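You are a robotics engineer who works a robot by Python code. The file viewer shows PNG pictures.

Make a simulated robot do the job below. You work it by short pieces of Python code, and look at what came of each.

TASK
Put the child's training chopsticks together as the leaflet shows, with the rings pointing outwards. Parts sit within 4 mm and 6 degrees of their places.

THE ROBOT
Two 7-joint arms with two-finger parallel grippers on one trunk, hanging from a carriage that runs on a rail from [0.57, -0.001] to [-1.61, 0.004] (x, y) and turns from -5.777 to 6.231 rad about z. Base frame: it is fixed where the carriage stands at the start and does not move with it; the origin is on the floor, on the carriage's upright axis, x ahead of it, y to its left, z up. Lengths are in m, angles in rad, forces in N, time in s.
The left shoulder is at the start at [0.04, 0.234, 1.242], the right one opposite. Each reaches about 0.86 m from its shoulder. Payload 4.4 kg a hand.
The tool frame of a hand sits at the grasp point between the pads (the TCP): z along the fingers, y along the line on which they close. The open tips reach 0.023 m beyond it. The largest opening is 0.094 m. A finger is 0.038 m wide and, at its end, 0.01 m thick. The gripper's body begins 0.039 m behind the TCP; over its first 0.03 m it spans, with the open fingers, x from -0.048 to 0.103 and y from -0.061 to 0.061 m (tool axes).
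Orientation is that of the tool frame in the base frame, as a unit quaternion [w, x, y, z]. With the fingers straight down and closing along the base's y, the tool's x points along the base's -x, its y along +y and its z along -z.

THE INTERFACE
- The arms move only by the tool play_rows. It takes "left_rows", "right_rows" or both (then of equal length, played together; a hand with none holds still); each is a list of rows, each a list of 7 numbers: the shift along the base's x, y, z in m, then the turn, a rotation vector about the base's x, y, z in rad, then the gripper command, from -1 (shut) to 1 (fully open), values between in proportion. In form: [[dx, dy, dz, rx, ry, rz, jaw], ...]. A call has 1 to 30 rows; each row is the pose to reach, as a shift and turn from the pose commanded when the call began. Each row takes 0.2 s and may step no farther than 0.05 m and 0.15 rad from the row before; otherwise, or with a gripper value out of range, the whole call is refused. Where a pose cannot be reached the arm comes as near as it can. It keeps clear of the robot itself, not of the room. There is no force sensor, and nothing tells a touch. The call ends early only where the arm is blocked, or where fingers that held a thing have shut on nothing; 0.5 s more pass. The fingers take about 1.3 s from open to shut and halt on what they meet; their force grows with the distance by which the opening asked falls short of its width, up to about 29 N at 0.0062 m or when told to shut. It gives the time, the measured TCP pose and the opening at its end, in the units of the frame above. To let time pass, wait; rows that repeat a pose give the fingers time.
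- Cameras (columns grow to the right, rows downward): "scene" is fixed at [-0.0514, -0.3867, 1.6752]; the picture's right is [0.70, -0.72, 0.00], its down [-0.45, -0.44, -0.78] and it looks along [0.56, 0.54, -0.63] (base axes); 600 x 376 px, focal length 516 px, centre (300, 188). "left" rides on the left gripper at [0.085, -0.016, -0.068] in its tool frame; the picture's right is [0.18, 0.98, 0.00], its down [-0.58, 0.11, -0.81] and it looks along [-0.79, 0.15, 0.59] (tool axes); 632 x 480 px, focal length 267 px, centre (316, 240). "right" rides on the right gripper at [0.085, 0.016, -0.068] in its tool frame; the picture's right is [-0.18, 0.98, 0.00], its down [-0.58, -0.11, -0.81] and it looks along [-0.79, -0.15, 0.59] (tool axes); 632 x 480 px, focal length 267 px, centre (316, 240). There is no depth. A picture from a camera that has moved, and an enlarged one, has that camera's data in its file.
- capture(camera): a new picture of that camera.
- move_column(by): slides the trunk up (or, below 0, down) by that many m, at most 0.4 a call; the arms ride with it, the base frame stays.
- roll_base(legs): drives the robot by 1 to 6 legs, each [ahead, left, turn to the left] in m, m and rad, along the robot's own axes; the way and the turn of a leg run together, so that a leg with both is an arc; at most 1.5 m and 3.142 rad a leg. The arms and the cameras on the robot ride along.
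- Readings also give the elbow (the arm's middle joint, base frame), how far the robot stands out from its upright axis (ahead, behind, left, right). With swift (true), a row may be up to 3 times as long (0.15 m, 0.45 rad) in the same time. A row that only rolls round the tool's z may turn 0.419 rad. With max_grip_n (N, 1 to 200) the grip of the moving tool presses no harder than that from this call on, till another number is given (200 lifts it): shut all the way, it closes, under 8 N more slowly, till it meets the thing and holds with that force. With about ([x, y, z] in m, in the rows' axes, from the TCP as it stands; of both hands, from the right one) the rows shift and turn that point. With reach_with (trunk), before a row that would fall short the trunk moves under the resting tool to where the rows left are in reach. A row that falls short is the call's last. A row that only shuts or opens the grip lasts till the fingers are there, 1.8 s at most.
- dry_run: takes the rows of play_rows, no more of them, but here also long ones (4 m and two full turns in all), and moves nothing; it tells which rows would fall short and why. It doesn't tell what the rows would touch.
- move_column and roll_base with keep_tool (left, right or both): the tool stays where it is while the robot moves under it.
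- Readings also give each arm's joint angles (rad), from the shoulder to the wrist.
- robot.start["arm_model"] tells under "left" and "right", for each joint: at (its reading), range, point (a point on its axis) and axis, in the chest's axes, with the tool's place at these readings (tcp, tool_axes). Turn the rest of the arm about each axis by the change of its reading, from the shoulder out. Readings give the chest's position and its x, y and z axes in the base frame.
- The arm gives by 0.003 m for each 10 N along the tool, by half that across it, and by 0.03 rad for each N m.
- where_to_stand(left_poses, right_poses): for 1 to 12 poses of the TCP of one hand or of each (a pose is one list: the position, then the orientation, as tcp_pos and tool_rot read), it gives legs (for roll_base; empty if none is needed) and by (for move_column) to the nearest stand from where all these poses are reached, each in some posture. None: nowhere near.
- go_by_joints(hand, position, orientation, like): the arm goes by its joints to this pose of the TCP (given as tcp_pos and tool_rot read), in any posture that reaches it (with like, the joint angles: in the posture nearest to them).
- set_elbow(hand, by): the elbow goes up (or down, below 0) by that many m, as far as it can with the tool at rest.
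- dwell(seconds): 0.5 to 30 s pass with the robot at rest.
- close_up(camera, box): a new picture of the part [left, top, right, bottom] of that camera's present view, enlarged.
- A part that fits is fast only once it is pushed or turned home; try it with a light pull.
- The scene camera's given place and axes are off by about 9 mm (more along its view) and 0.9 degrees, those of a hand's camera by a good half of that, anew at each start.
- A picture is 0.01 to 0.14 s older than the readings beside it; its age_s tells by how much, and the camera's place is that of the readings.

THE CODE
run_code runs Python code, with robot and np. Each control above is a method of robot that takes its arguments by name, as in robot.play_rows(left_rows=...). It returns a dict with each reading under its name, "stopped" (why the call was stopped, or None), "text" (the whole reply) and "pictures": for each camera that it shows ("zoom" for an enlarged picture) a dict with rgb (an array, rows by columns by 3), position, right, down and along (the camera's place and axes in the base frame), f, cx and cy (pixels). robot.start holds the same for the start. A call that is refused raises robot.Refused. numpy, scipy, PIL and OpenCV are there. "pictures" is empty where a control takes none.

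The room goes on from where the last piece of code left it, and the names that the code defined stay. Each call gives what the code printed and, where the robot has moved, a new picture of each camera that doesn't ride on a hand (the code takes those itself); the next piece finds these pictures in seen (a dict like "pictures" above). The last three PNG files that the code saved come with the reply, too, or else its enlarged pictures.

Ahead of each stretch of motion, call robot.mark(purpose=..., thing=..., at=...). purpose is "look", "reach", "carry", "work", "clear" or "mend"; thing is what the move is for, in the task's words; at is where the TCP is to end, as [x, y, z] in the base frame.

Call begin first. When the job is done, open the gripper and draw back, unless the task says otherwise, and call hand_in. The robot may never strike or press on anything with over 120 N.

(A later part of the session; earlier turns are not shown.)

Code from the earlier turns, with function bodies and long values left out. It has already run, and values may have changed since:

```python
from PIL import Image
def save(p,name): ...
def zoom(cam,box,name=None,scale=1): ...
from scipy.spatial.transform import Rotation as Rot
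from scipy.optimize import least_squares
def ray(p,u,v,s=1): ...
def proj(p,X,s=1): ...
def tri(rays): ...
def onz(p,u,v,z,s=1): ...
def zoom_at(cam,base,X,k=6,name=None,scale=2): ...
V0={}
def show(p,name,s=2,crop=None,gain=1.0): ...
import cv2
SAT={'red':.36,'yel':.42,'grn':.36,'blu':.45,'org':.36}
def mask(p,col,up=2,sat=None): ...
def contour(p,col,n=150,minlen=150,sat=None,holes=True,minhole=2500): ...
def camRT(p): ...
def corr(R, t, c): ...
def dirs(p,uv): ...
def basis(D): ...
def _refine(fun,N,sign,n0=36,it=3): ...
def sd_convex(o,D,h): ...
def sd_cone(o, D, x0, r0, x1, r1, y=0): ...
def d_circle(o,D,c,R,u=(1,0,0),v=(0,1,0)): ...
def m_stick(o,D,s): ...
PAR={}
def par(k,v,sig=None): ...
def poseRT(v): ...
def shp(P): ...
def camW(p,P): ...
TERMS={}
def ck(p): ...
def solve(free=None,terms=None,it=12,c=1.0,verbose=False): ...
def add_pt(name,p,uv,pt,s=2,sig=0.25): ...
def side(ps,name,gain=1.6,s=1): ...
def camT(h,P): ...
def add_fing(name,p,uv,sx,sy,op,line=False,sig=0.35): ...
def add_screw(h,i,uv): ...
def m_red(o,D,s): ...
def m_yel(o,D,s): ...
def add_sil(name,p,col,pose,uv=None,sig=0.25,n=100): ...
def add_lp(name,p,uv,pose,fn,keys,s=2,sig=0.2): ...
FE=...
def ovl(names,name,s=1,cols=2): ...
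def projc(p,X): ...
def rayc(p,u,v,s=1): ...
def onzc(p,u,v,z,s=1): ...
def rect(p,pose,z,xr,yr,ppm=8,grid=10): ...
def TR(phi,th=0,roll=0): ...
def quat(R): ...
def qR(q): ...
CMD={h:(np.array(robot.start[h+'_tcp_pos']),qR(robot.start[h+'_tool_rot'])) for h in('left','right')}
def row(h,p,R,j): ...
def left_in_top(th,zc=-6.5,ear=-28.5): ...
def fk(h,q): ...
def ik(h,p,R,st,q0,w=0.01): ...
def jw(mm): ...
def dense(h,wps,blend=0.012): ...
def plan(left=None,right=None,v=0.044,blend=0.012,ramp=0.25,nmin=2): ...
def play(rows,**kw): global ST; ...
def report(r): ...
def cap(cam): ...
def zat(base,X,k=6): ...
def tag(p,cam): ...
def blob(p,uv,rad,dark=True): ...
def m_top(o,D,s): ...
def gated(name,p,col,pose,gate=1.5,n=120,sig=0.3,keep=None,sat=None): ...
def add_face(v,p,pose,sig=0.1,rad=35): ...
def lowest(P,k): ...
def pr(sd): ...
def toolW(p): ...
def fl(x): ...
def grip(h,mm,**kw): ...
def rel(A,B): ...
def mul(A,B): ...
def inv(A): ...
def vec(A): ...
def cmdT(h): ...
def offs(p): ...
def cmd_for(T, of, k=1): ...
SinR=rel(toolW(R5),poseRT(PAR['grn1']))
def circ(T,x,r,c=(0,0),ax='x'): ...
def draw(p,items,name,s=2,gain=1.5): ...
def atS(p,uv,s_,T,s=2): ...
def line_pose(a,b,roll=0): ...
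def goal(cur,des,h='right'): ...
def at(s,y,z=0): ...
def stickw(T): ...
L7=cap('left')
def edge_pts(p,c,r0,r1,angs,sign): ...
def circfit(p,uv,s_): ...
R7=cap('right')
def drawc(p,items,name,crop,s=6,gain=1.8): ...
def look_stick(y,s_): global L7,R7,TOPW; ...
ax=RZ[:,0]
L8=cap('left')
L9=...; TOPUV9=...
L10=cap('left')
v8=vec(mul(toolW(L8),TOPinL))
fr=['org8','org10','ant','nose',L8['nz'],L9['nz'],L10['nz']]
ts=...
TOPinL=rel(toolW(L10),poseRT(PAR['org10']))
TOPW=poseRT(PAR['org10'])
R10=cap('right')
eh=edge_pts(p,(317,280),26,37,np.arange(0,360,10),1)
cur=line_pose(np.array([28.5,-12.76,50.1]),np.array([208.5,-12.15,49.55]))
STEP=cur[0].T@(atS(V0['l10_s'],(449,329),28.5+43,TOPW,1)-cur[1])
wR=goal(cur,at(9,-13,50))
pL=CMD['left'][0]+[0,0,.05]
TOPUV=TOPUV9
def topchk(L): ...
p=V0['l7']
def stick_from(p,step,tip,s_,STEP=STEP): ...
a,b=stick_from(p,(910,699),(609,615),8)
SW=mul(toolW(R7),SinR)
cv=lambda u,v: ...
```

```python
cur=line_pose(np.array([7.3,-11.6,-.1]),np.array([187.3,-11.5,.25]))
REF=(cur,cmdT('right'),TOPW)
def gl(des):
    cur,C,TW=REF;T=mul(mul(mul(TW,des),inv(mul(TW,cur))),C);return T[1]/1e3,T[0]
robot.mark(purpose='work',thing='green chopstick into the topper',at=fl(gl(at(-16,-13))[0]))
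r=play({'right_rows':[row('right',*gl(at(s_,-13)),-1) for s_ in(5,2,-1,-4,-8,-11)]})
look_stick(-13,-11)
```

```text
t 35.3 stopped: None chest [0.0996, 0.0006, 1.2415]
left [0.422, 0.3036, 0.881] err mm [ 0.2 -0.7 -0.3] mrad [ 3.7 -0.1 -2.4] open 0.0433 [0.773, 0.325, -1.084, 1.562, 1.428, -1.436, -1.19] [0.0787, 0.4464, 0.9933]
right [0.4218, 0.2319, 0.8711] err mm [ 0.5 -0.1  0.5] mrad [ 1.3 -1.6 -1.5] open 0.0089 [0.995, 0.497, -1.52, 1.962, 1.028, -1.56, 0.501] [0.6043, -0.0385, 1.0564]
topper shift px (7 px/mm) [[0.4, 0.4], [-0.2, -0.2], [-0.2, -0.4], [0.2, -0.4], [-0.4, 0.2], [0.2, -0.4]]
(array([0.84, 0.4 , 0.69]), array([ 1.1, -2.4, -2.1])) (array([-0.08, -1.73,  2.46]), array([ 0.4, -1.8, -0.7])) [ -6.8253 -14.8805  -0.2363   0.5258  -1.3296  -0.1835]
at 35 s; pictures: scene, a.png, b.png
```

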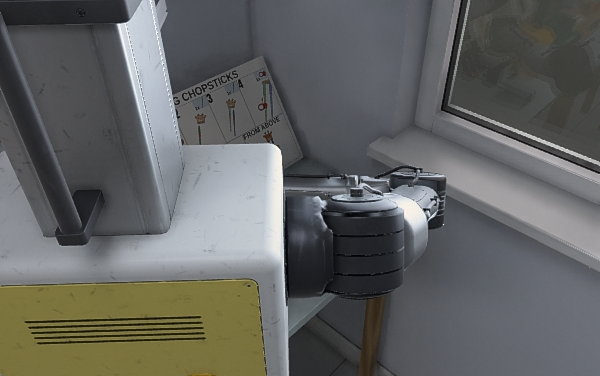

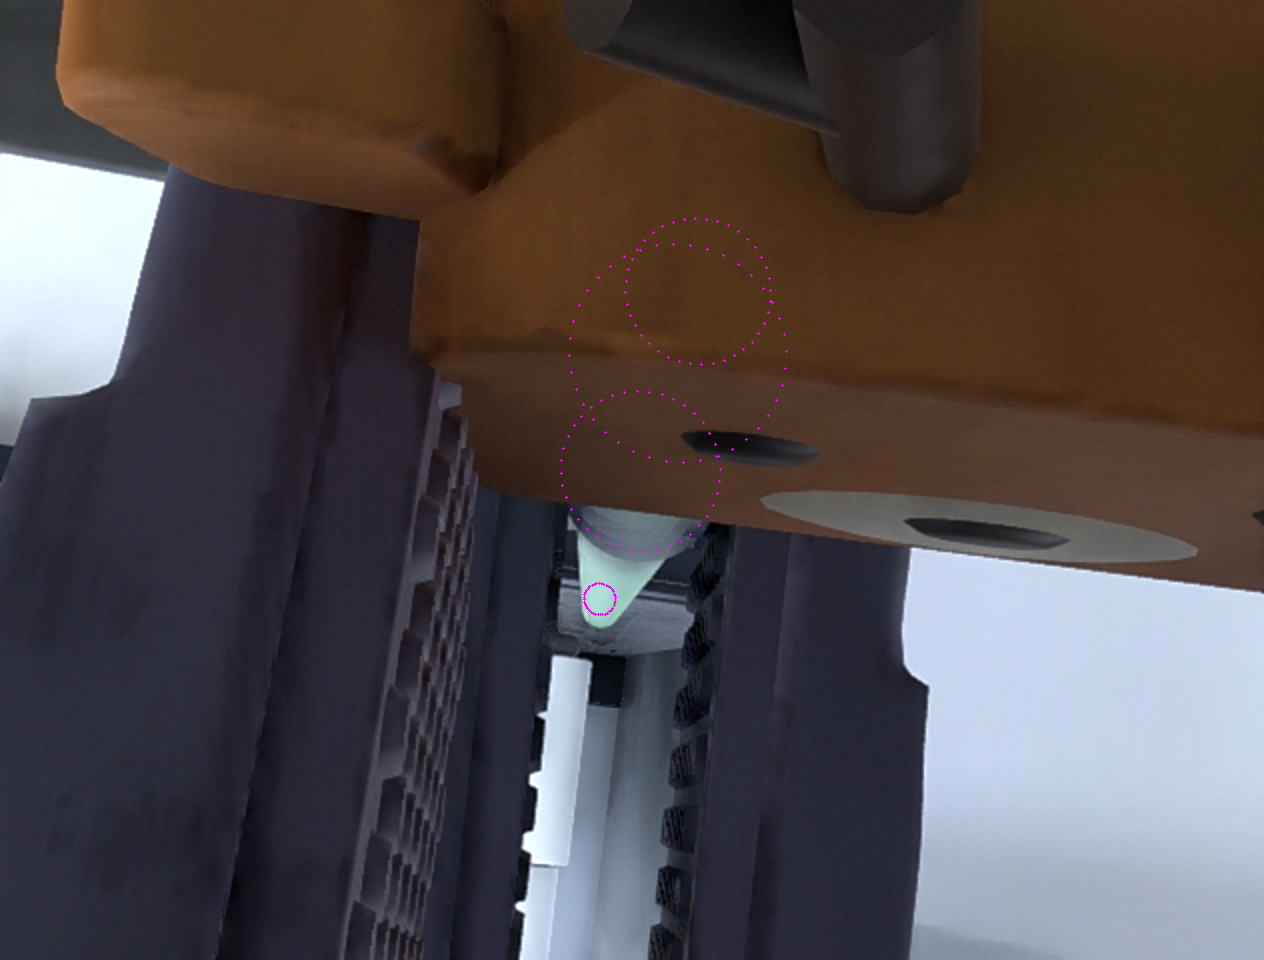

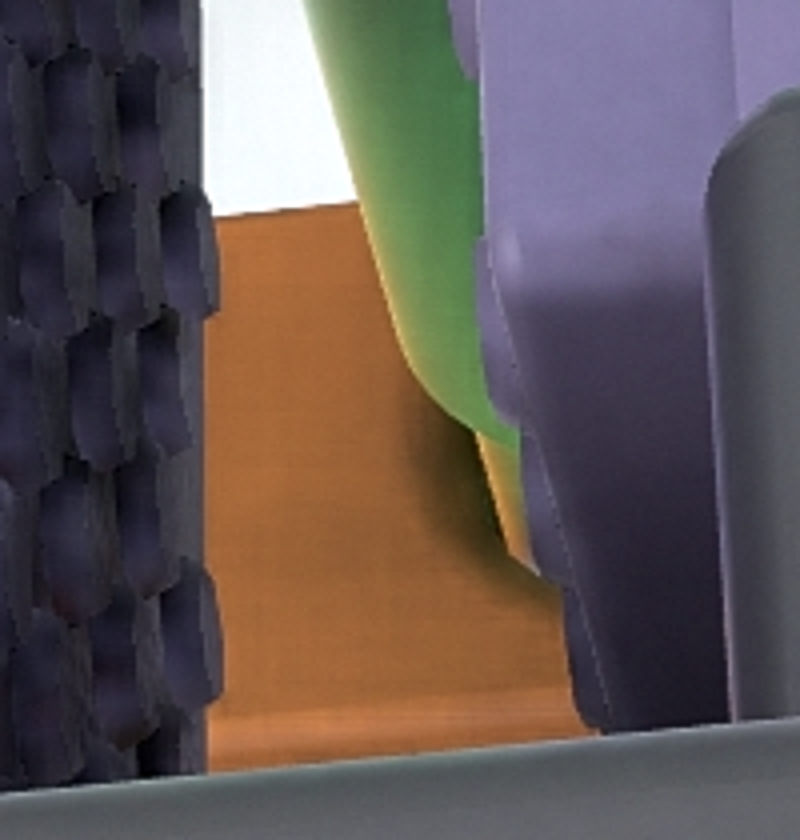

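```python
def depth_now(zh=1.8):
    p=V0['r7'];a=p['rgb'][:,278:284].astype(float).mean(1);c=(a[:,0]-a[:,2])/(a.sum(1)+10);v=np.argmax(c[120:]>0.1)+120
    v=v-(c[v]-0.1)/(c[v]-c[v-1]);SW=mul(toolW(R7),SinR);o,d=rayc(p,280.5,v);o=SW[0].T@(o-SW[1]);d=SW[0].T@d
    X=o+d*(zh-7.85-o[2])/d[2];print('edge row',round(v,1),'head s',round(-X[0],2));return -X[0]
depth_now()
def pitchd(s_,y,deg,z=0): return Rot.from_euler('y',deg,degrees=True).as_matrix(),np.array([s_,y,z],float)
r=play({'right_rows':[row('right',*gl(at(s_,-13)),-1) for s_ in(-14,-17,-19.5,-21.5)]})
look_stick(-13,-16);depth_now()
```

```text
edge row 243.1 head s -9.2
t 36.4 stopped: None chest [0.0996, 0.0003, 1.2415]
left [0.4231, 0.3033, 0.8807] err mm [ 1.3 -1.  -0.6] mrad [ 9.9  0.4 -2.5] open 0.0433 [0.777, 0.326, -1.084, 1.56, 1.424, -1.438, -1.192] [0.084, 0.4482, 0.9901]
right [0.421, 0.2396, 0.8712] err mm [ 1.5 -2.7  0.6] mrad [-1.6 -1.8 -1.5] open 0.0089 [1.0, 0.473, -1.517, 1.934, 1.033, -1.564, 0.494] [0.6011, -0.0304, 1.0537]
topper shift px (7 px/mm) [[-0.2, 0.2], [-0.6, -0.2], [-0.2, -0.4], [0.2, -0.4], [-0.6, -0.2], [0.2, -0.2]]
(array([-0.1 ,  1.46,  0.68]), array([ 7.8, -2. , -3.4])) (array([ 0.56, -2.71,  2.27]), array([-2.9, -3.9, -0.6])) [-14.8136 -13.6909  -0.5743   0.6051  -1.9171  -0.1449]
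edge row 203.2 head s -16.3
at 36 s; pictures: scene, a.png, b.png
```

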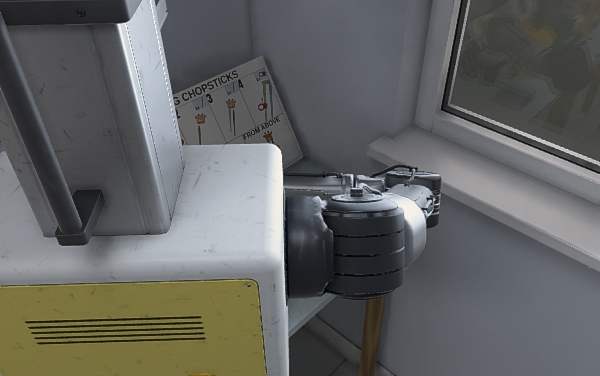

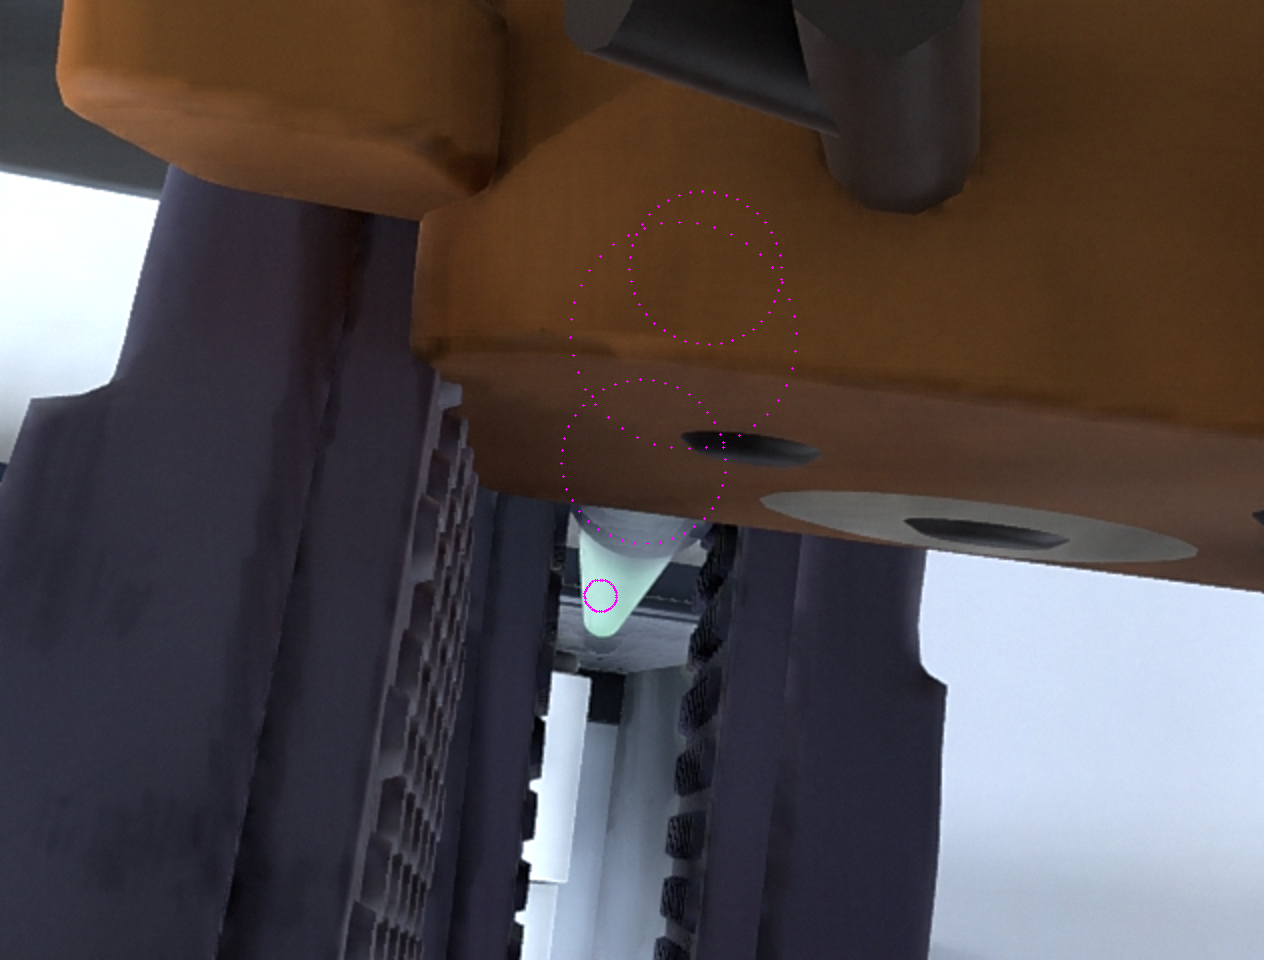

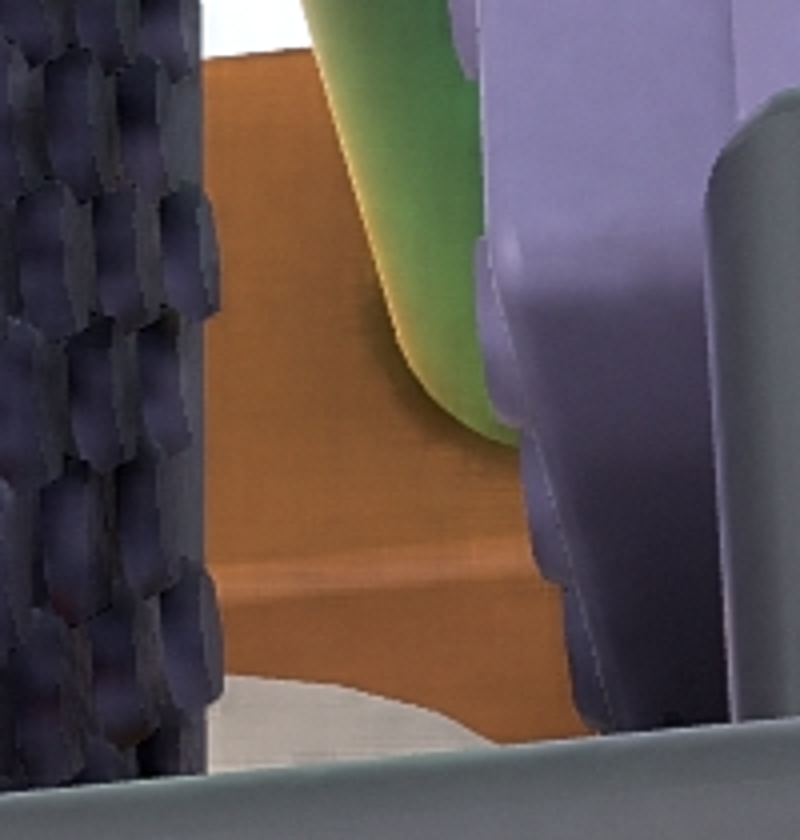

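```python
r=play({'right_rows':[row('right',*gl(T_),-1) for T_ in(pitchd(-23,-13,.5),pitchd(-24,-13,.8),pitchd(-19,-13,.4),pitchd(-14.3,-13,0))]})
look_stick(-13,-16);depth_now()
```

```text
t 37.6 stopped: None chest [0.0996, 0.0005, 1.2415]
left [0.4222, 0.3024, 0.8811] err mm [ 0.4 -1.9 -0.2] mrad [-1.9 -2.8 -0.2] open 0.0433 [0.773, 0.323, -1.084, 1.562, 1.428, -1.435, -1.189] [0.0819, 0.4467, 0.987]
right [0.4213, 0.2364, 0.8721] err mm [0.6 1.2 1.5] mrad [ 8.2  0.4 -4.4] open 0.0089 [0.995, 0.487, -1.515, 1.95, 1.026, -1.557, 0.497] [0.6002, -0.0326, 1.0535]
topper shift px (7 px/mm) [[-0.2, 0.2], [-0.6, -0.2], [-0.2, -0.4], [-0.4, -0.2], [-0.6, 0.0], [0.2, -0.4]]
(array([ 0.65, -1.5 ,  1.18]), array([-0.8, -2.1, -1.9])) (array([ 0.47, -1.28,  1.87]), array([ 6.3,  0.5, -2.4])) [-12.46   -13.6687  -0.9668   0.4255  -0.8681  -0.21  ]
edge row 203.4 head s -16.26
at 38 s; pictures: scene, a.png, b.png
```

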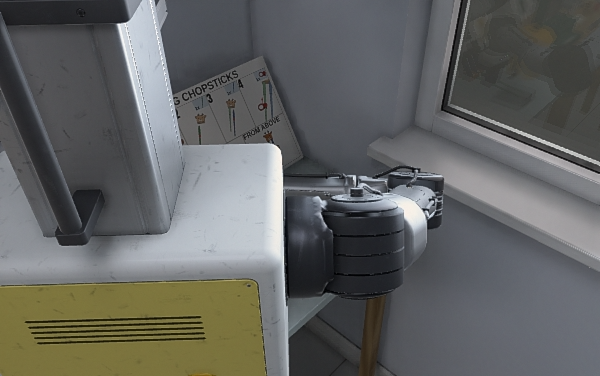

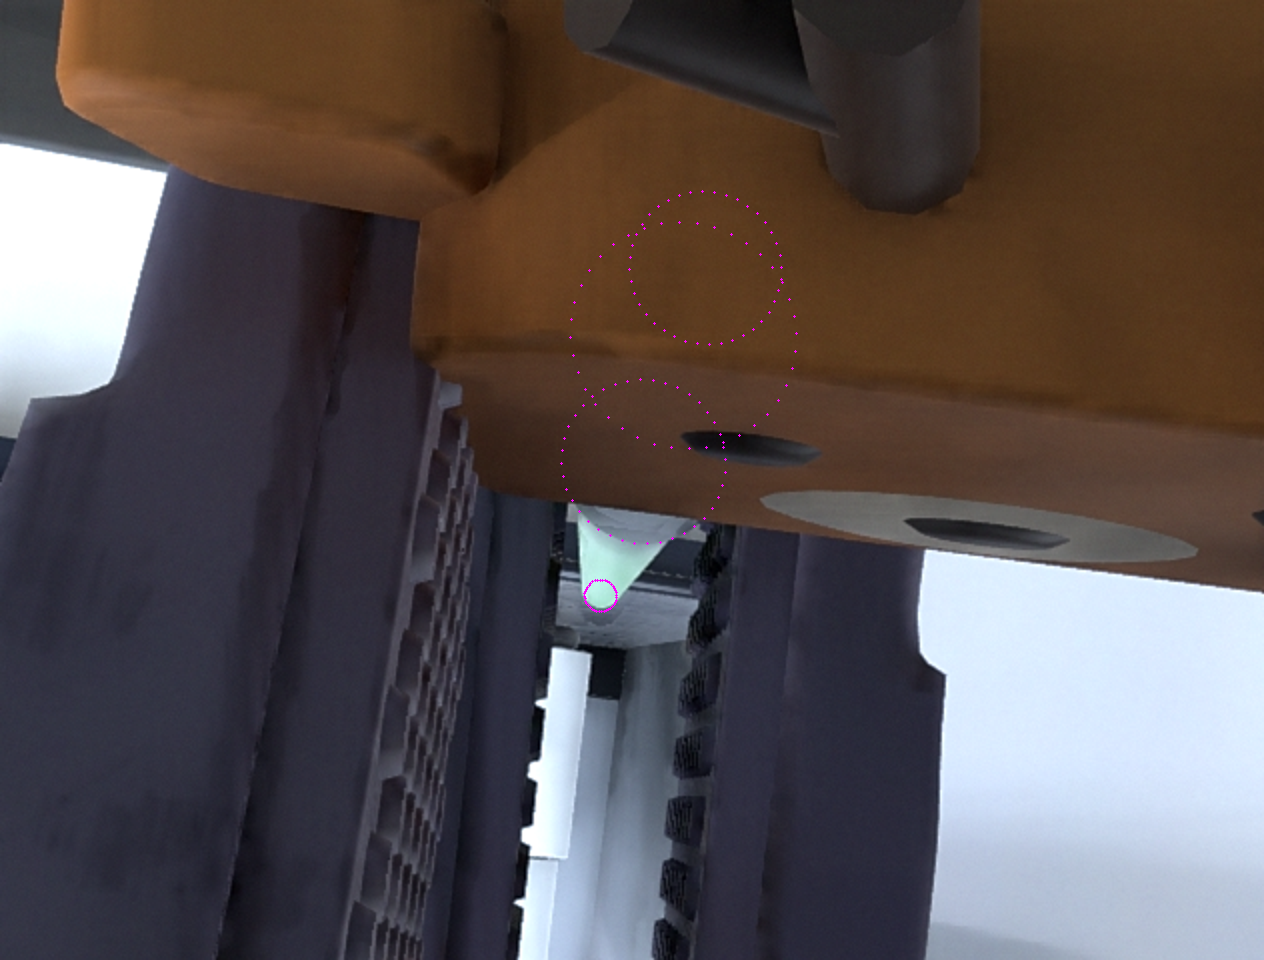

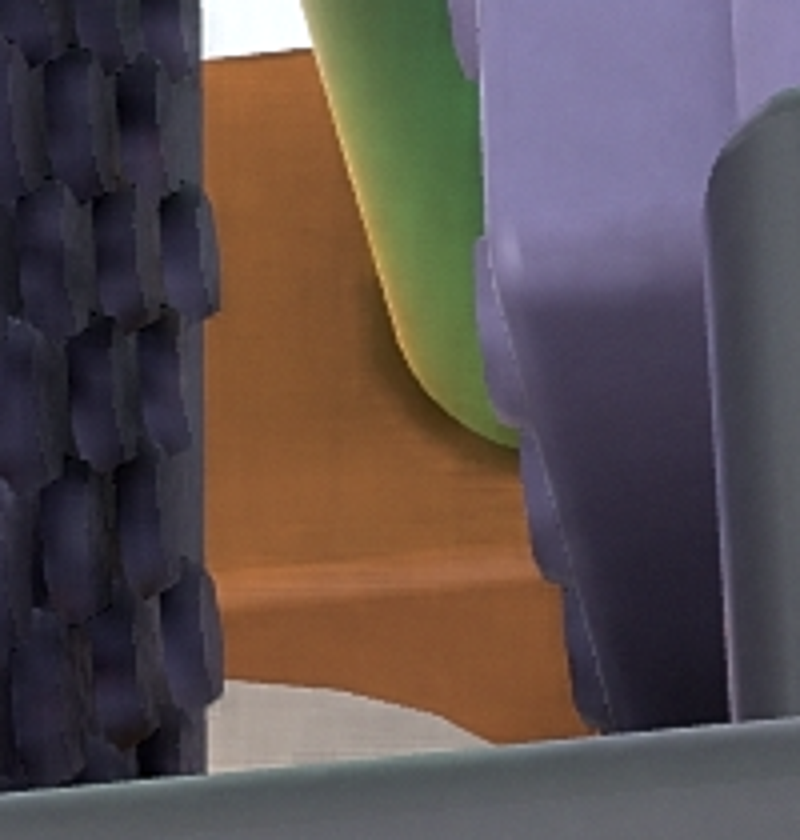

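```python
pN,RN=gl(at(-16.8,-13));NEUT=(RN,pN*1e3);SinR_g=SinR
GST=(TR(0),np.array([61,0,14.]));T=mul(poseRT(PAR['blu0']),GST);ofR=(np.array([.3,-.4,1.4]),np.array([-.8,-3,0]))
pg,Rg=cmd_for(T,ofR)
robot.mark(purpose='clear',thing='green chopstick',at=fl(pN+ax*.01+[0,0,.04]))
r=play({'right_rows':[row('right',pN,RN,-1),row('right',pN,RN,jw(24))]})
robot.mark(purpose='reach',thing='blue chopstick',at=fl(pg))
rows=plan(right=[(pN+ax*.014+[0,0,.042],RN),([.53,.255,.915],TR(-40)),(pg+[0,0,.045],Rg),(pg,Rg)],v=0.04,blend=0.011)
d=robot.dry_run(**rows)['text'];print(d,len(rows['right_rows']))
if 'every row' in d:
    r=play(rows);L11=cap('left');R11=cap('right');topchk(L11);TOPW=mul(toolW(L11),TOPinL)
    side([L11,R11],'a.png',1.4);V0['l7']=zat(L11,TOPW[1]+TOPW[0]@[60,-13,0],5);draw(V0['l7'],[(stickw(mul(TOPW,at(-16,-13))),(255,0,255))],'b.png',1.3)
    V0['r11_s']=zat(R11,(300,135),1.8);draw(V0['r11_s'],[(stickw(poseRT(PAR['blu0'])),(255,255,0))],'c.png',1.5)
```

```text
t 38.4 stopped: None chest [0.0996, 0.0005, 1.2415]
left [0.4225, 0.3029, 0.8815] err mm [ 0.7 -1.4  0.2] mrad [ 1.2 -3.  -1.5] open 0.0433 [0.773, 0.323, -1.084, 1.562, 1.426, -1.433, -1.19] [0.0819, 0.4467, 0.987]
right [0.4203, 0.2367, 0.8715] err mm [ 0.  -1.   0.9] mrad [ 0.7  4.  -4.4] open 0.0238 [0.997, 0.482, -1.513, 1.944, 1.033, -1.56, 0.496] [0.602, -0.0308, 1.0547]
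every row is in reach 20
t 42.7 stopped: None chest [0.0996, 0.0004, 1.2415]
left [0.4225, 0.3028, 0.8816] err mm [ 0.7 -1.5  0.3] mrad [ 1.2 -3.  -1.5] open 0.0433 [0.773, 0.323, -1.084, 1.562, 1.428, -1.433, -1.19] [0.0819, 0.4467, 0.987]
right [0.6203, 0.3355, 0.8329] err mm [-0.1  0.6  0.7] mrad [-0.5  5.3 -1.7] open 0.0238 [1.168, 0.361, -1.58, 1.115, 1.319, -1.274, -1.623] [0.6008, 0.0248, 1.097]
topper shift px (7 px/mm) [[0.0, 0.2], [-0.4, -0.4], [0.2, 0.2], [-1.2, 0.4], [-0.4, 0.2], [0.2, -0.4]]
at 43 s; pictures: scene, a.png, b.png, c.png
```

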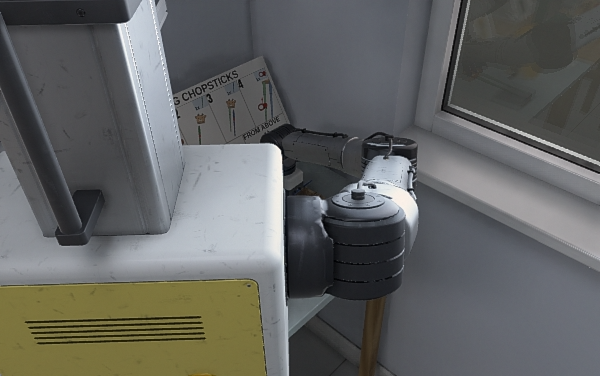

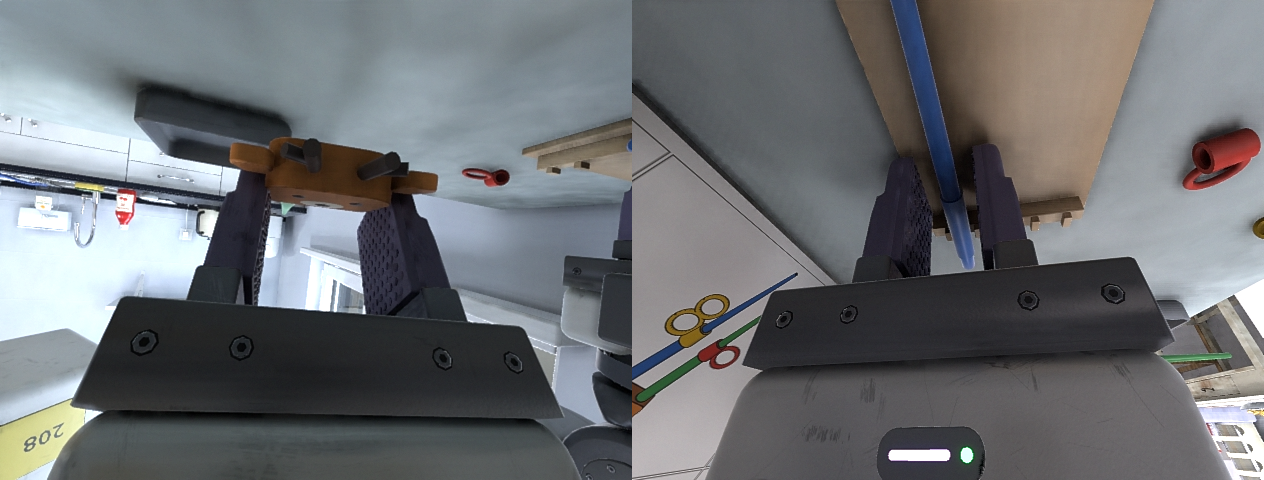

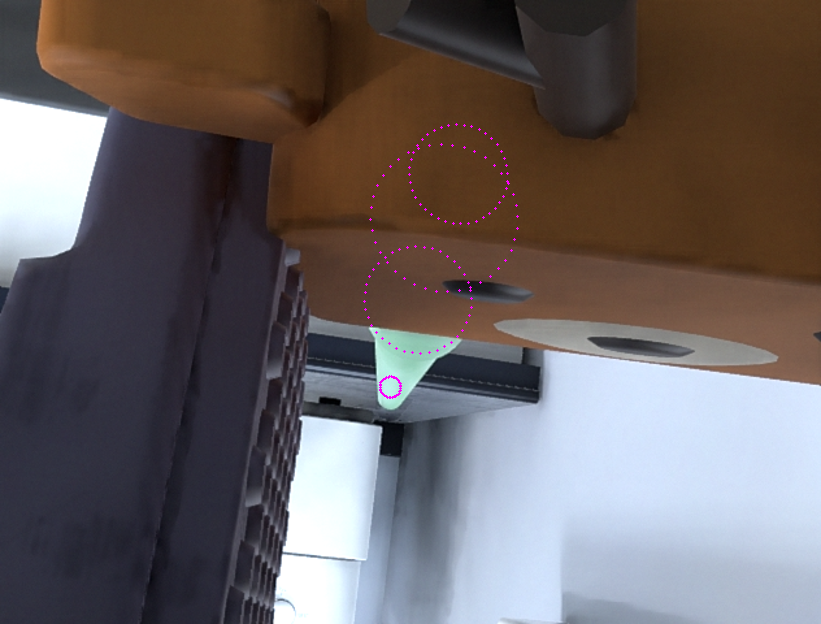

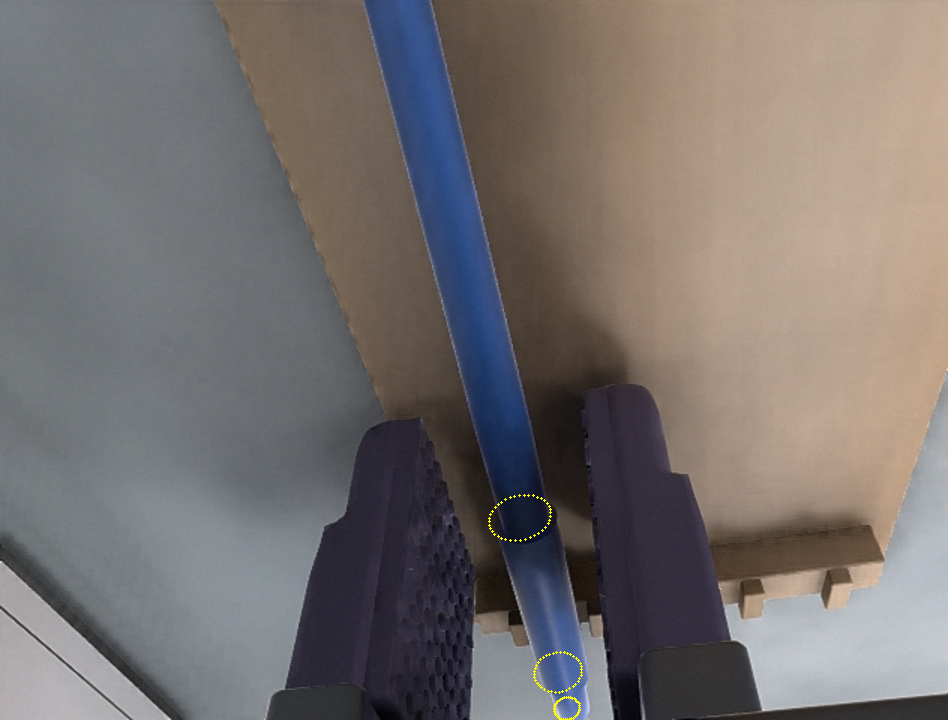

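```python
SAT['blu']=.36
V0['r11_r']=zat(R11,(585,165),5);V0['r11_h']=zat(R11,(325,230),5)
robot.mark(purpose='reach',thing='blue chopstick',at=fl(pg))
r=grip('right',0);R12=cap('right');V0['r12_h']=zat(R12,(325,230),5)
ts=[gated('r11red',V0['r11_r'],'red','red0',gate=3),gated('r11blu',V0['r11_s'],'blu','blu0',gate=2,keep=lambda uv:uv[:,1]<300)]
solve(free=[R11['nz'],'br11blu','br11red'],terms=ts,it=8,c=.5)
v=vec(rel(poseRT(PAR['blu0']),toolW(R11)));print(v,offs(R11));v[1]=0;v[3]=0;v[5]=180;v[4]=0
SinR=inv(poseRT(v))
# same command frame as for the green stick, shifted to the other hole
def glb(s_,y=13,z=0):
    p,R=gl(at(s_+v[0]-59.58,y,z+v[2]-13.53));return p,R
p1,R1_=glb(13);p0,R0_=CMD['right']
robot.mark(purpose='carry',thing='blue chopstick',at=fl(p1))
rows=plan(right=[(p0+[0,0,.036],R0_),([.545,.225,.882],TR(-40)),glb(32,22,3),(p1,R1_)],v=0.04,blend=.01)
d=robot.dry_run(**rows)['text'];print(d,len(rows['right_rows']))
if 'every row' in d and 0.007<r['right_opening']<0.011:
    r=play(rows);look_stick(13,13)
side([V0['r11_h'],V0['r12_h']],'c.png',1.8)
```

```text
t 43.7 stopped: None chest [0.0996, 0.0004, 1.2415]
left [0.4225, 0.3028, 0.8815] err mm [ 0.7 -1.5  0.2] mrad [ 1.2 -3.  -1.5] open 0.0433 [0.771, 0.323, -1.084, 1.562, 1.428, -1.433, -1.19] [0.0819, 0.4467, 0.987]
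right [0.6202, 0.3355, 0.8329] err mm [-0.2  0.6  0.7] mrad [-0.5  5.3 -1.7] open 0.0091 [1.168, 0.361, -1.58, 1.117, 1.319, -1.274, -1.621] [0.6008, 0.0248, 1.097]
[ 61.8124   0.4496  14.9212  -0.0546   0.5106 179.9711] (array([1.1 , 0.1 , 2.31]), array([-1.9,  5.9, -0.9]))
every row is in reach 19
t 47.8 stopped: None chest [0.0996, -0.0007, 1.2411]
left [0.4224, 0.3028, 0.8814] err mm [ 0.6 -1.5  0.1] mrad [ 1.2 -3.  -1.5] open 0.0433 [0.773, 0.323, -1.084, 1.562, 1.428, -1.433, -1.19] [0.0819, 0.4467, 0.987]
right [0.4513, 0.21, 0.873] err mm [-0.1 -0.6  1.1] mrad [-2.1  3.8  1.3] open 0.0091 [0.995, 0.588, -1.501, 1.988, 1.047, -1.538, 0.435] [0.6182, -0.0703, 1.064]
topper shift px (7 px/mm) [[0.0, 0.2], [-0.6, -0.2], [0.4, 0.2], [-0.6, 0.2], [-0.6, 0.0], [0.2, -0.4]]
(array([ 0.42, -0.94, -1.97]), array([ 1.5, -1.8, -0.4])) (array([ 0.98, -1.92,  2.42]), array([-3.3,  4.9, -1.4])) [16.144  13.1569  2.9636  0.087  -0.8028 -0.5527]
at 48 s; pictures: scene, a.png, b.png, c.png
```

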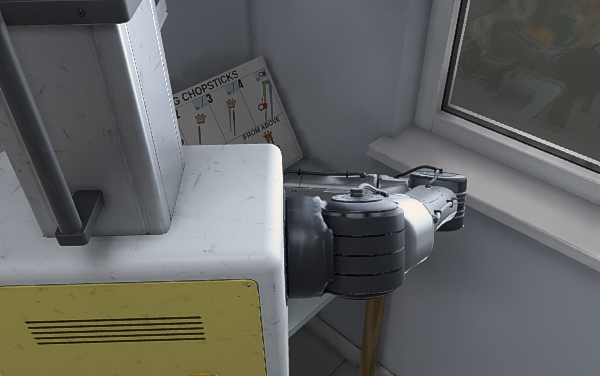

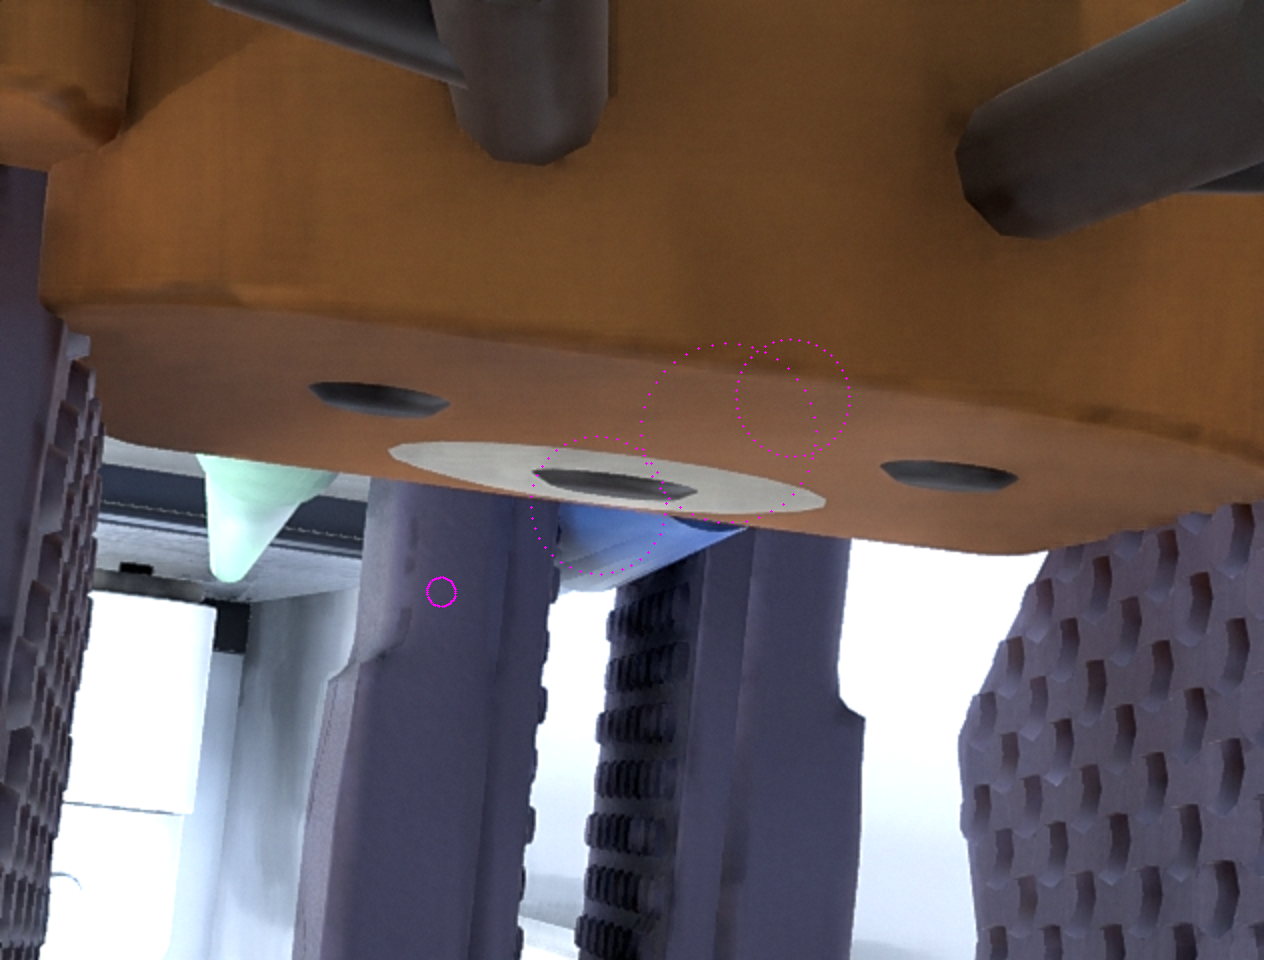

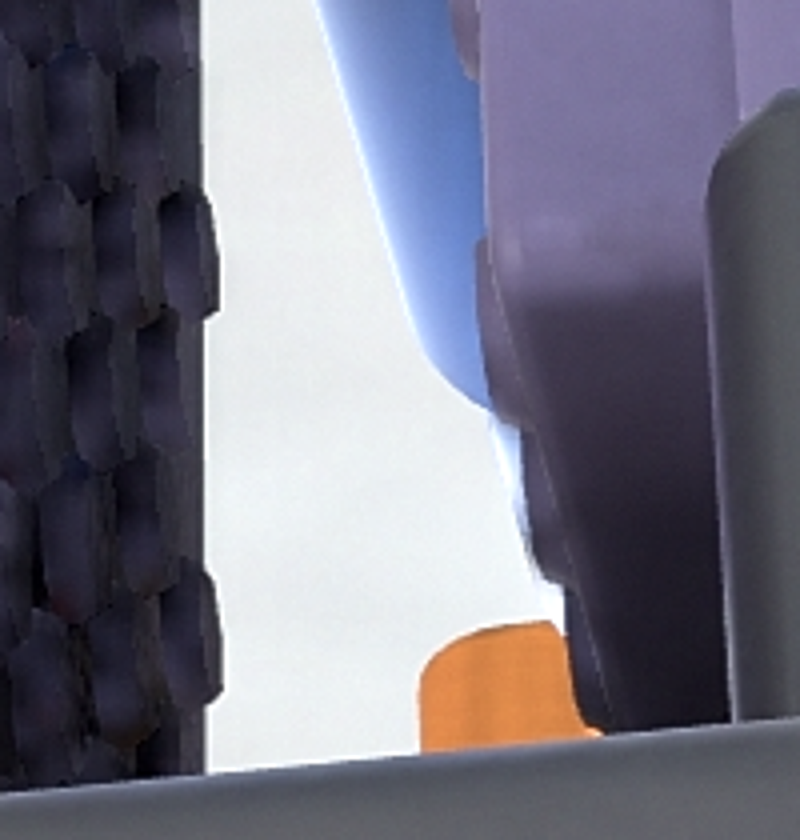

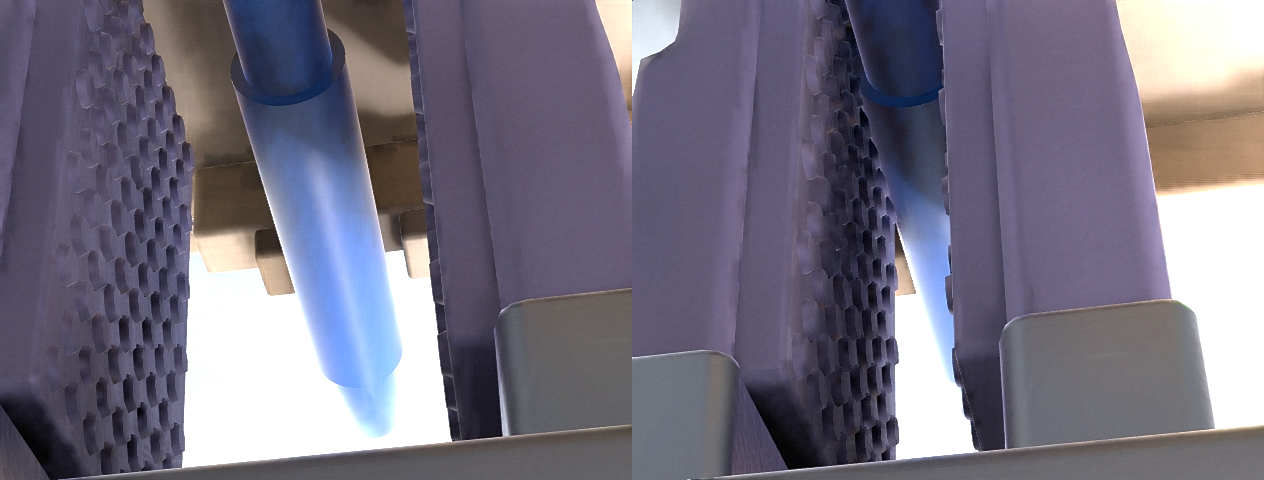

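```python
p=V0['l7'];V0['l7z']=zat(L7,TOPW[1]+TOPW[0]@[45,13,5],6);drawc(V0['l7z'],[(stickw(mul(TOPW,at(15,13))),(255,0,255))],'a.png',(210,190,430,310),5,1.3)
SW=mul(toolW(R7),SinR);q=V0['r7']
P=np.array([atS(q,cv(*uv),16,SW,1) for uv in((424,350),(436,370),(455,389),(475,402),(490,409))])[:,1:]
f=least_squares(lambda x:np.linalg.norm(P-x,axis=1)-5.15,[0,0]);print('shoulder centre in SinR',f.x,f.fun)
for s_ in(13,15,17):
    print(s_,'low',atS(q,cv(530,623),-s_,SW,1),'side',atS(q,cv(419,720),-s_-2.8,SW,1),'step',atS(p,(864,717),s_+45.2,TOPW)-[0,18.05,12.9+1.4])
V0['r7_s']=zat(R7,(340,100),2);draw(V0['r7_s'],[(stickw(mul(TOPW,at(-16,-13))),(255,0,255)),(stickw(SW),(255,255,0))],'b.png',1.5)
```

```text
shoulder centre in SinR [0.239  0.0918] [-0.0347  0.025   0.0344  0.0042 -0.0307]
13 low [-13.       6.0914  -6.7919] side [-15.8      9.8199  -5.5508] step [58.2    12.6345 -0.0249]
15 low [-15.       6.339   -7.9701] side [-17.8     10.1091  -6.6934] step [60.2    13.1611 -0.107 ]
17 low [-17.       6.5866  -9.1484] side [-19.8     10.3984  -7.836 ] step [62.2    13.6878 -0.1892]
at 48 s; pictures: a.png, b.png
```

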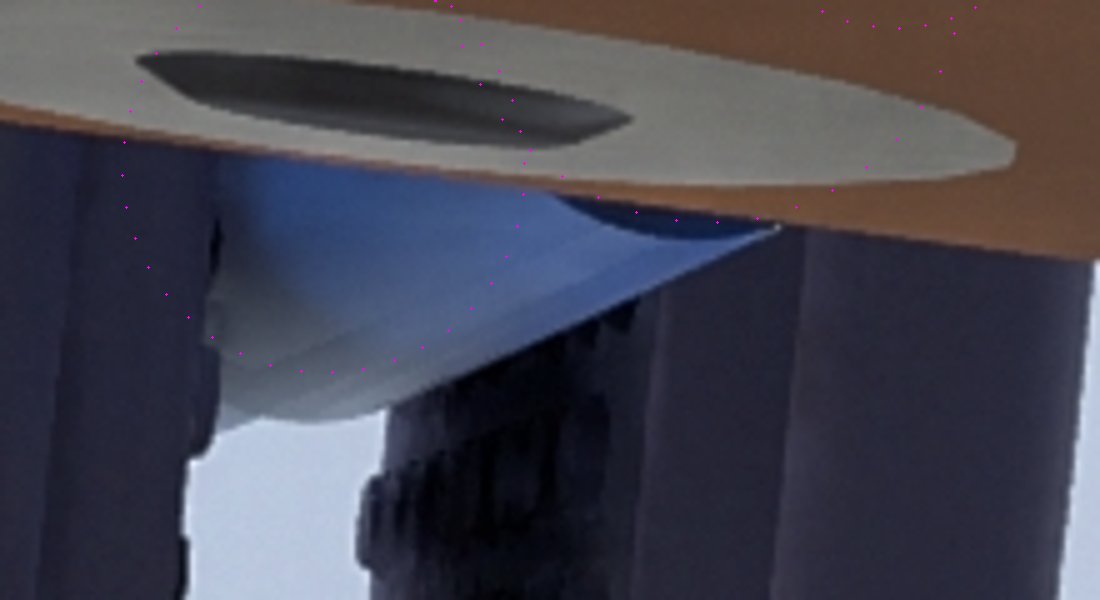

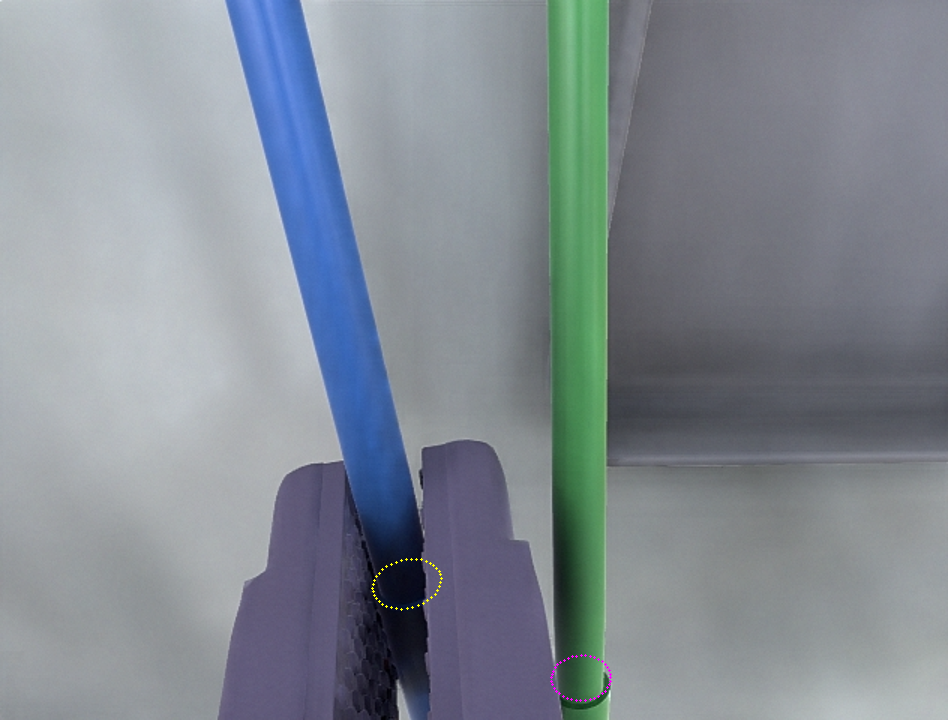

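```python
REFg=REF
cur=line_pose(np.array([15,12.35,.1]),np.array([195,13.0,3.2]));REF=(cur,cmdT('right'),TOPW)
robot.mark(purpose='work',thing='blue chopstick into the topper',at=fl(gl(at(-16,13))[0]))
r=play({'right_rows':[row('right',*gl(at(s_,13)),-1) for s_ in(11,6,2,-1,-4,-8,-11)]})
look_stick(13,-11)
```

```text
t 49.7 stopped: None chest [0.0997, -0.0008, 1.2411]
left [0.4226, 0.3043, 0.881] err mm [ 0.8  0.  -0.3] mrad [ 3.8 -1.9  1.2] open 0.0433 [0.773, 0.325, -1.084, 1.562, 1.426, -1.435, -1.187] [0.0827, 0.4431, 0.9904]
right [0.4474, 0.2353, 0.8707] err mm [-0.  -0.7 -0.1] mrad [ 2.2  1.3 -0.8] open 0.0091 [0.998, 0.534, -1.492, 1.929, 1.038, -1.527, 0.428] [0.6112, -0.0505, 1.0613]
topper shift px (7 px/mm) [[-0.4, 0.2], [-0.6, 0.2], [-0.2, -0.4], [-0.6, 0.2], [-0.4, 0.2], [0.2, -0.4]]
(array([ 1.12, -0.01,  0.64]), array([ 3.9, -3.7,  0.6])) (array([ 0.43, -1.76,  1.62]), array([ 2.7, -1.1,  1.8])) [-9.2955 12.2965 -0.2366  0.0052  0.3444 -0.2848]
at 50 s; pictures: scene, a.png, b.png
```

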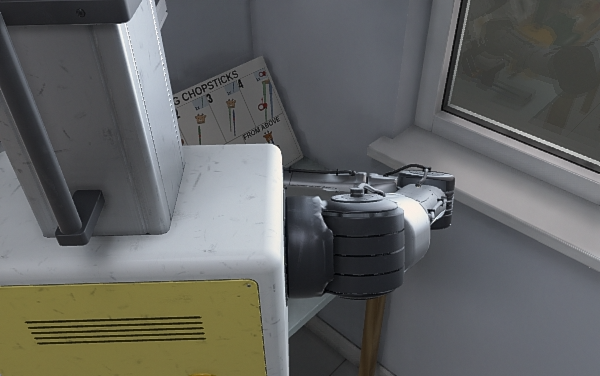

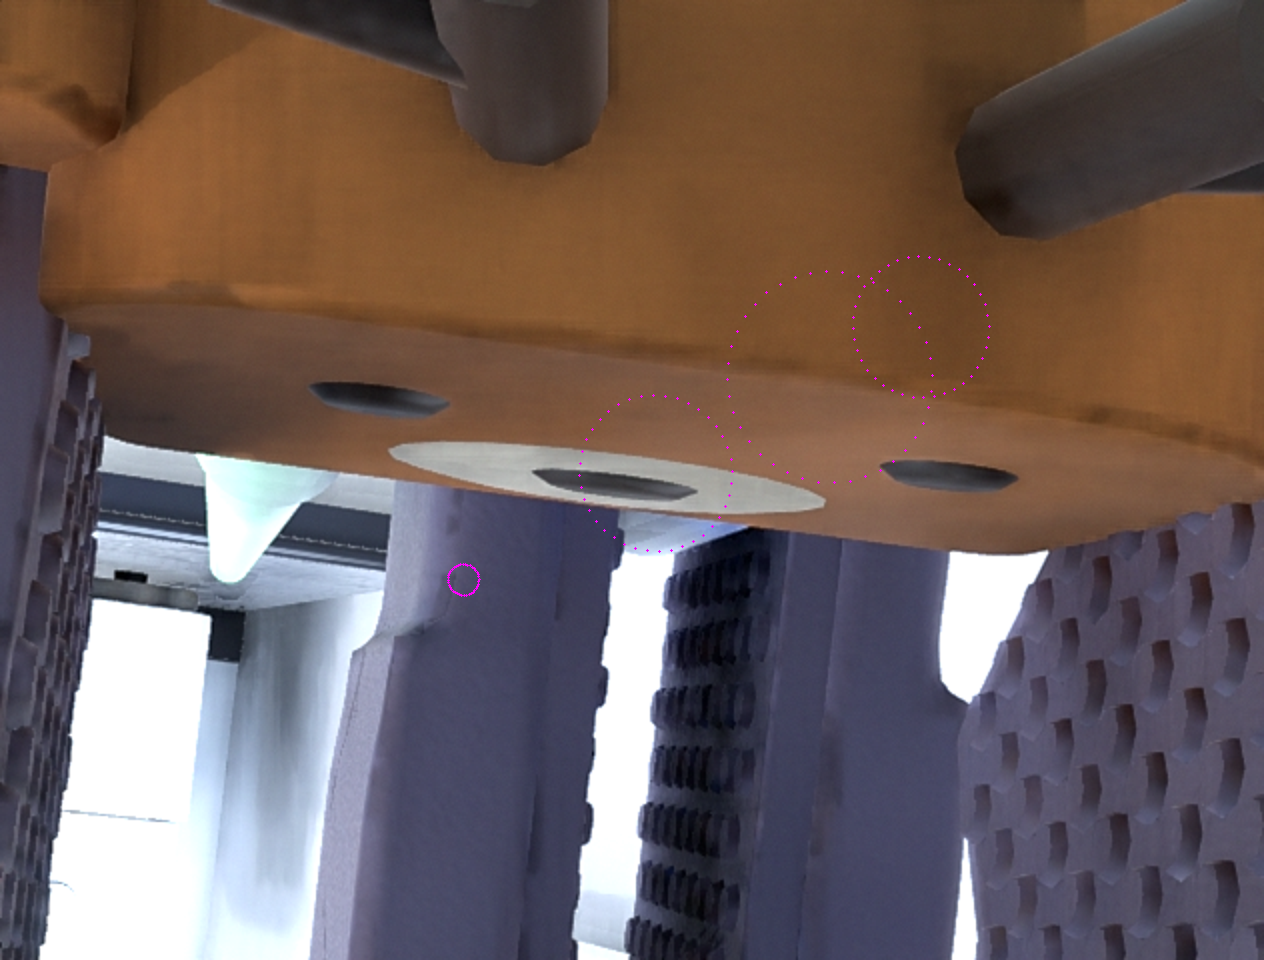

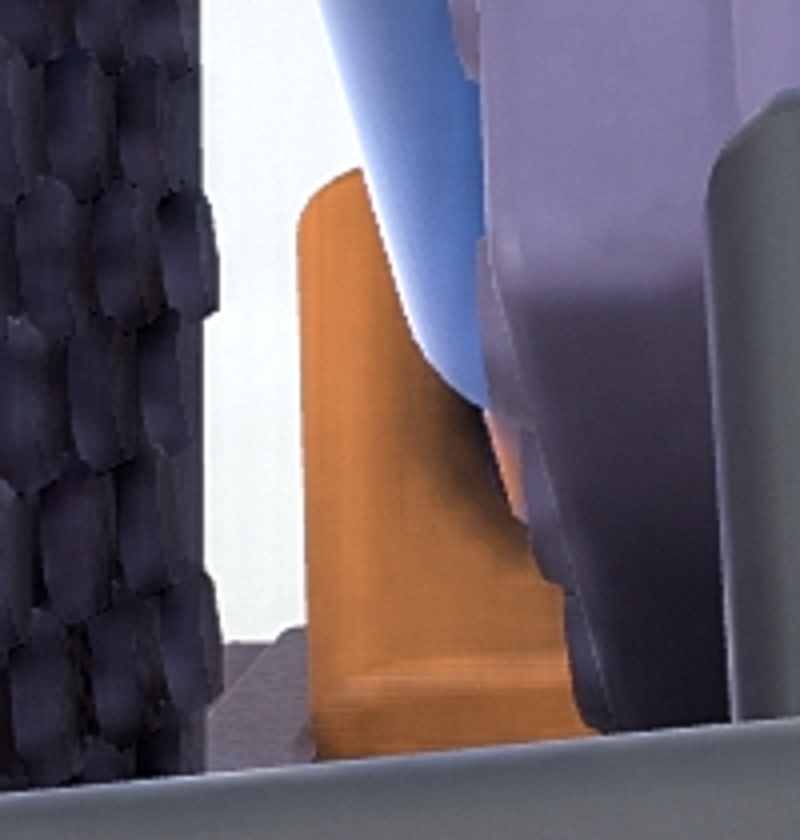

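```python
r=play({'right_rows':[row('right',*gl(T_),-1) for T_ in(at(-14,13),at(-17,13),pitchd(-20,13,.2),pitchd(-22.5,13,.5),pitchd(-23.7,13,.6))]})
look_stick(13,-16);A=V0['r7']
r=play({'right_rows':[row('right',*gl(T_),-1) for T_ in(pitchd(-18,13,.2),pitchd(-13.6,13,-.2))]})
look_stick(13,-16);B=V0['r7']
Image.fromarray(np.hstack([x['rgb'][160:400,240:400] for x in(A,B)])).resize((1280,960),Image.BICUBIC).save('b.png')
```

```text
t 50.9 stopped: None chest [0.0997, -0.0008, 1.2411]
left [0.4224, 0.3076, 0.8805] err mm [ 0.6  3.3 -0.8] mrad [15.2  1.   6.6] open 0.0433 [0.777, 0.328, -1.084, 1.562, 1.419, -1.436, -1.183] [0.0815, 0.4468, 0.9922]
right [0.4468, 0.2443, 0.8719] err mm [ 1.6 -4.1  1.7] mrad [-5.  -3.1  2. ] open 0.0091 [1.002, 0.508, -1.491, 1.901, 1.038, -1.529, 0.426] [0.6057, -0.0391, 1.0582]
topper shift px (7 px/mm) [[-0.4, 0.2], [-0.6, 0.2], [0.2, -0.2], [-0.4, -0.2], [-0.6, -0.2], [0.2, -0.2]]
(array([ 0.54,  3.93, -1.4 ]), array([14.4,  0.3,  6.6])) (array([ 0.52, -4.39,  2.49]), array([-7.1, -3.8,  1. ])) [-14.9633  11.8974   2.1354  -0.3855  -0.2666  -0.1017]
t 51.8 stopped: None chest [0.0997, -0.0008, 1.2411]
left [0.4224, 0.3019, 0.8806] err mm [ 0.6 -2.4 -0.7] mrad [-3.1 -4.3  0.3] open 0.0433 [0.771, 0.323, -1.084, 1.562, 1.428, -1.433, -1.19] [0.0809, 0.4449, 0.9888]
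right [0.4474, 0.2389, 0.8716] err mm [0.5 0.3 0.6] mrad [-3.   3.9 -0.8] open 0.0091 [1.0, 0.522, -1.489, 1.915, 1.045, -1.532, 0.426] [0.6078, -0.047, 1.0607]
topper shift px (7 px/mm) [[-0.6, 0.2], [-0.6, 0.2], [0.4, 0.2], [-0.4, 0.0], [-0.4, 0.2], [0.2, -0.4]]
(array([ 1.8 , -1.19, -1.36]), array([-0. , -3.2, -1.5])) (array([ 0.54, -0.86,  1.19]), array([-1. ,  6.5,  0.4])) [-14.1297  12.0971   1.1596   0.0452   0.2278  -0.6817]
at 52 s; pictures: scene, a.png, b.png
```

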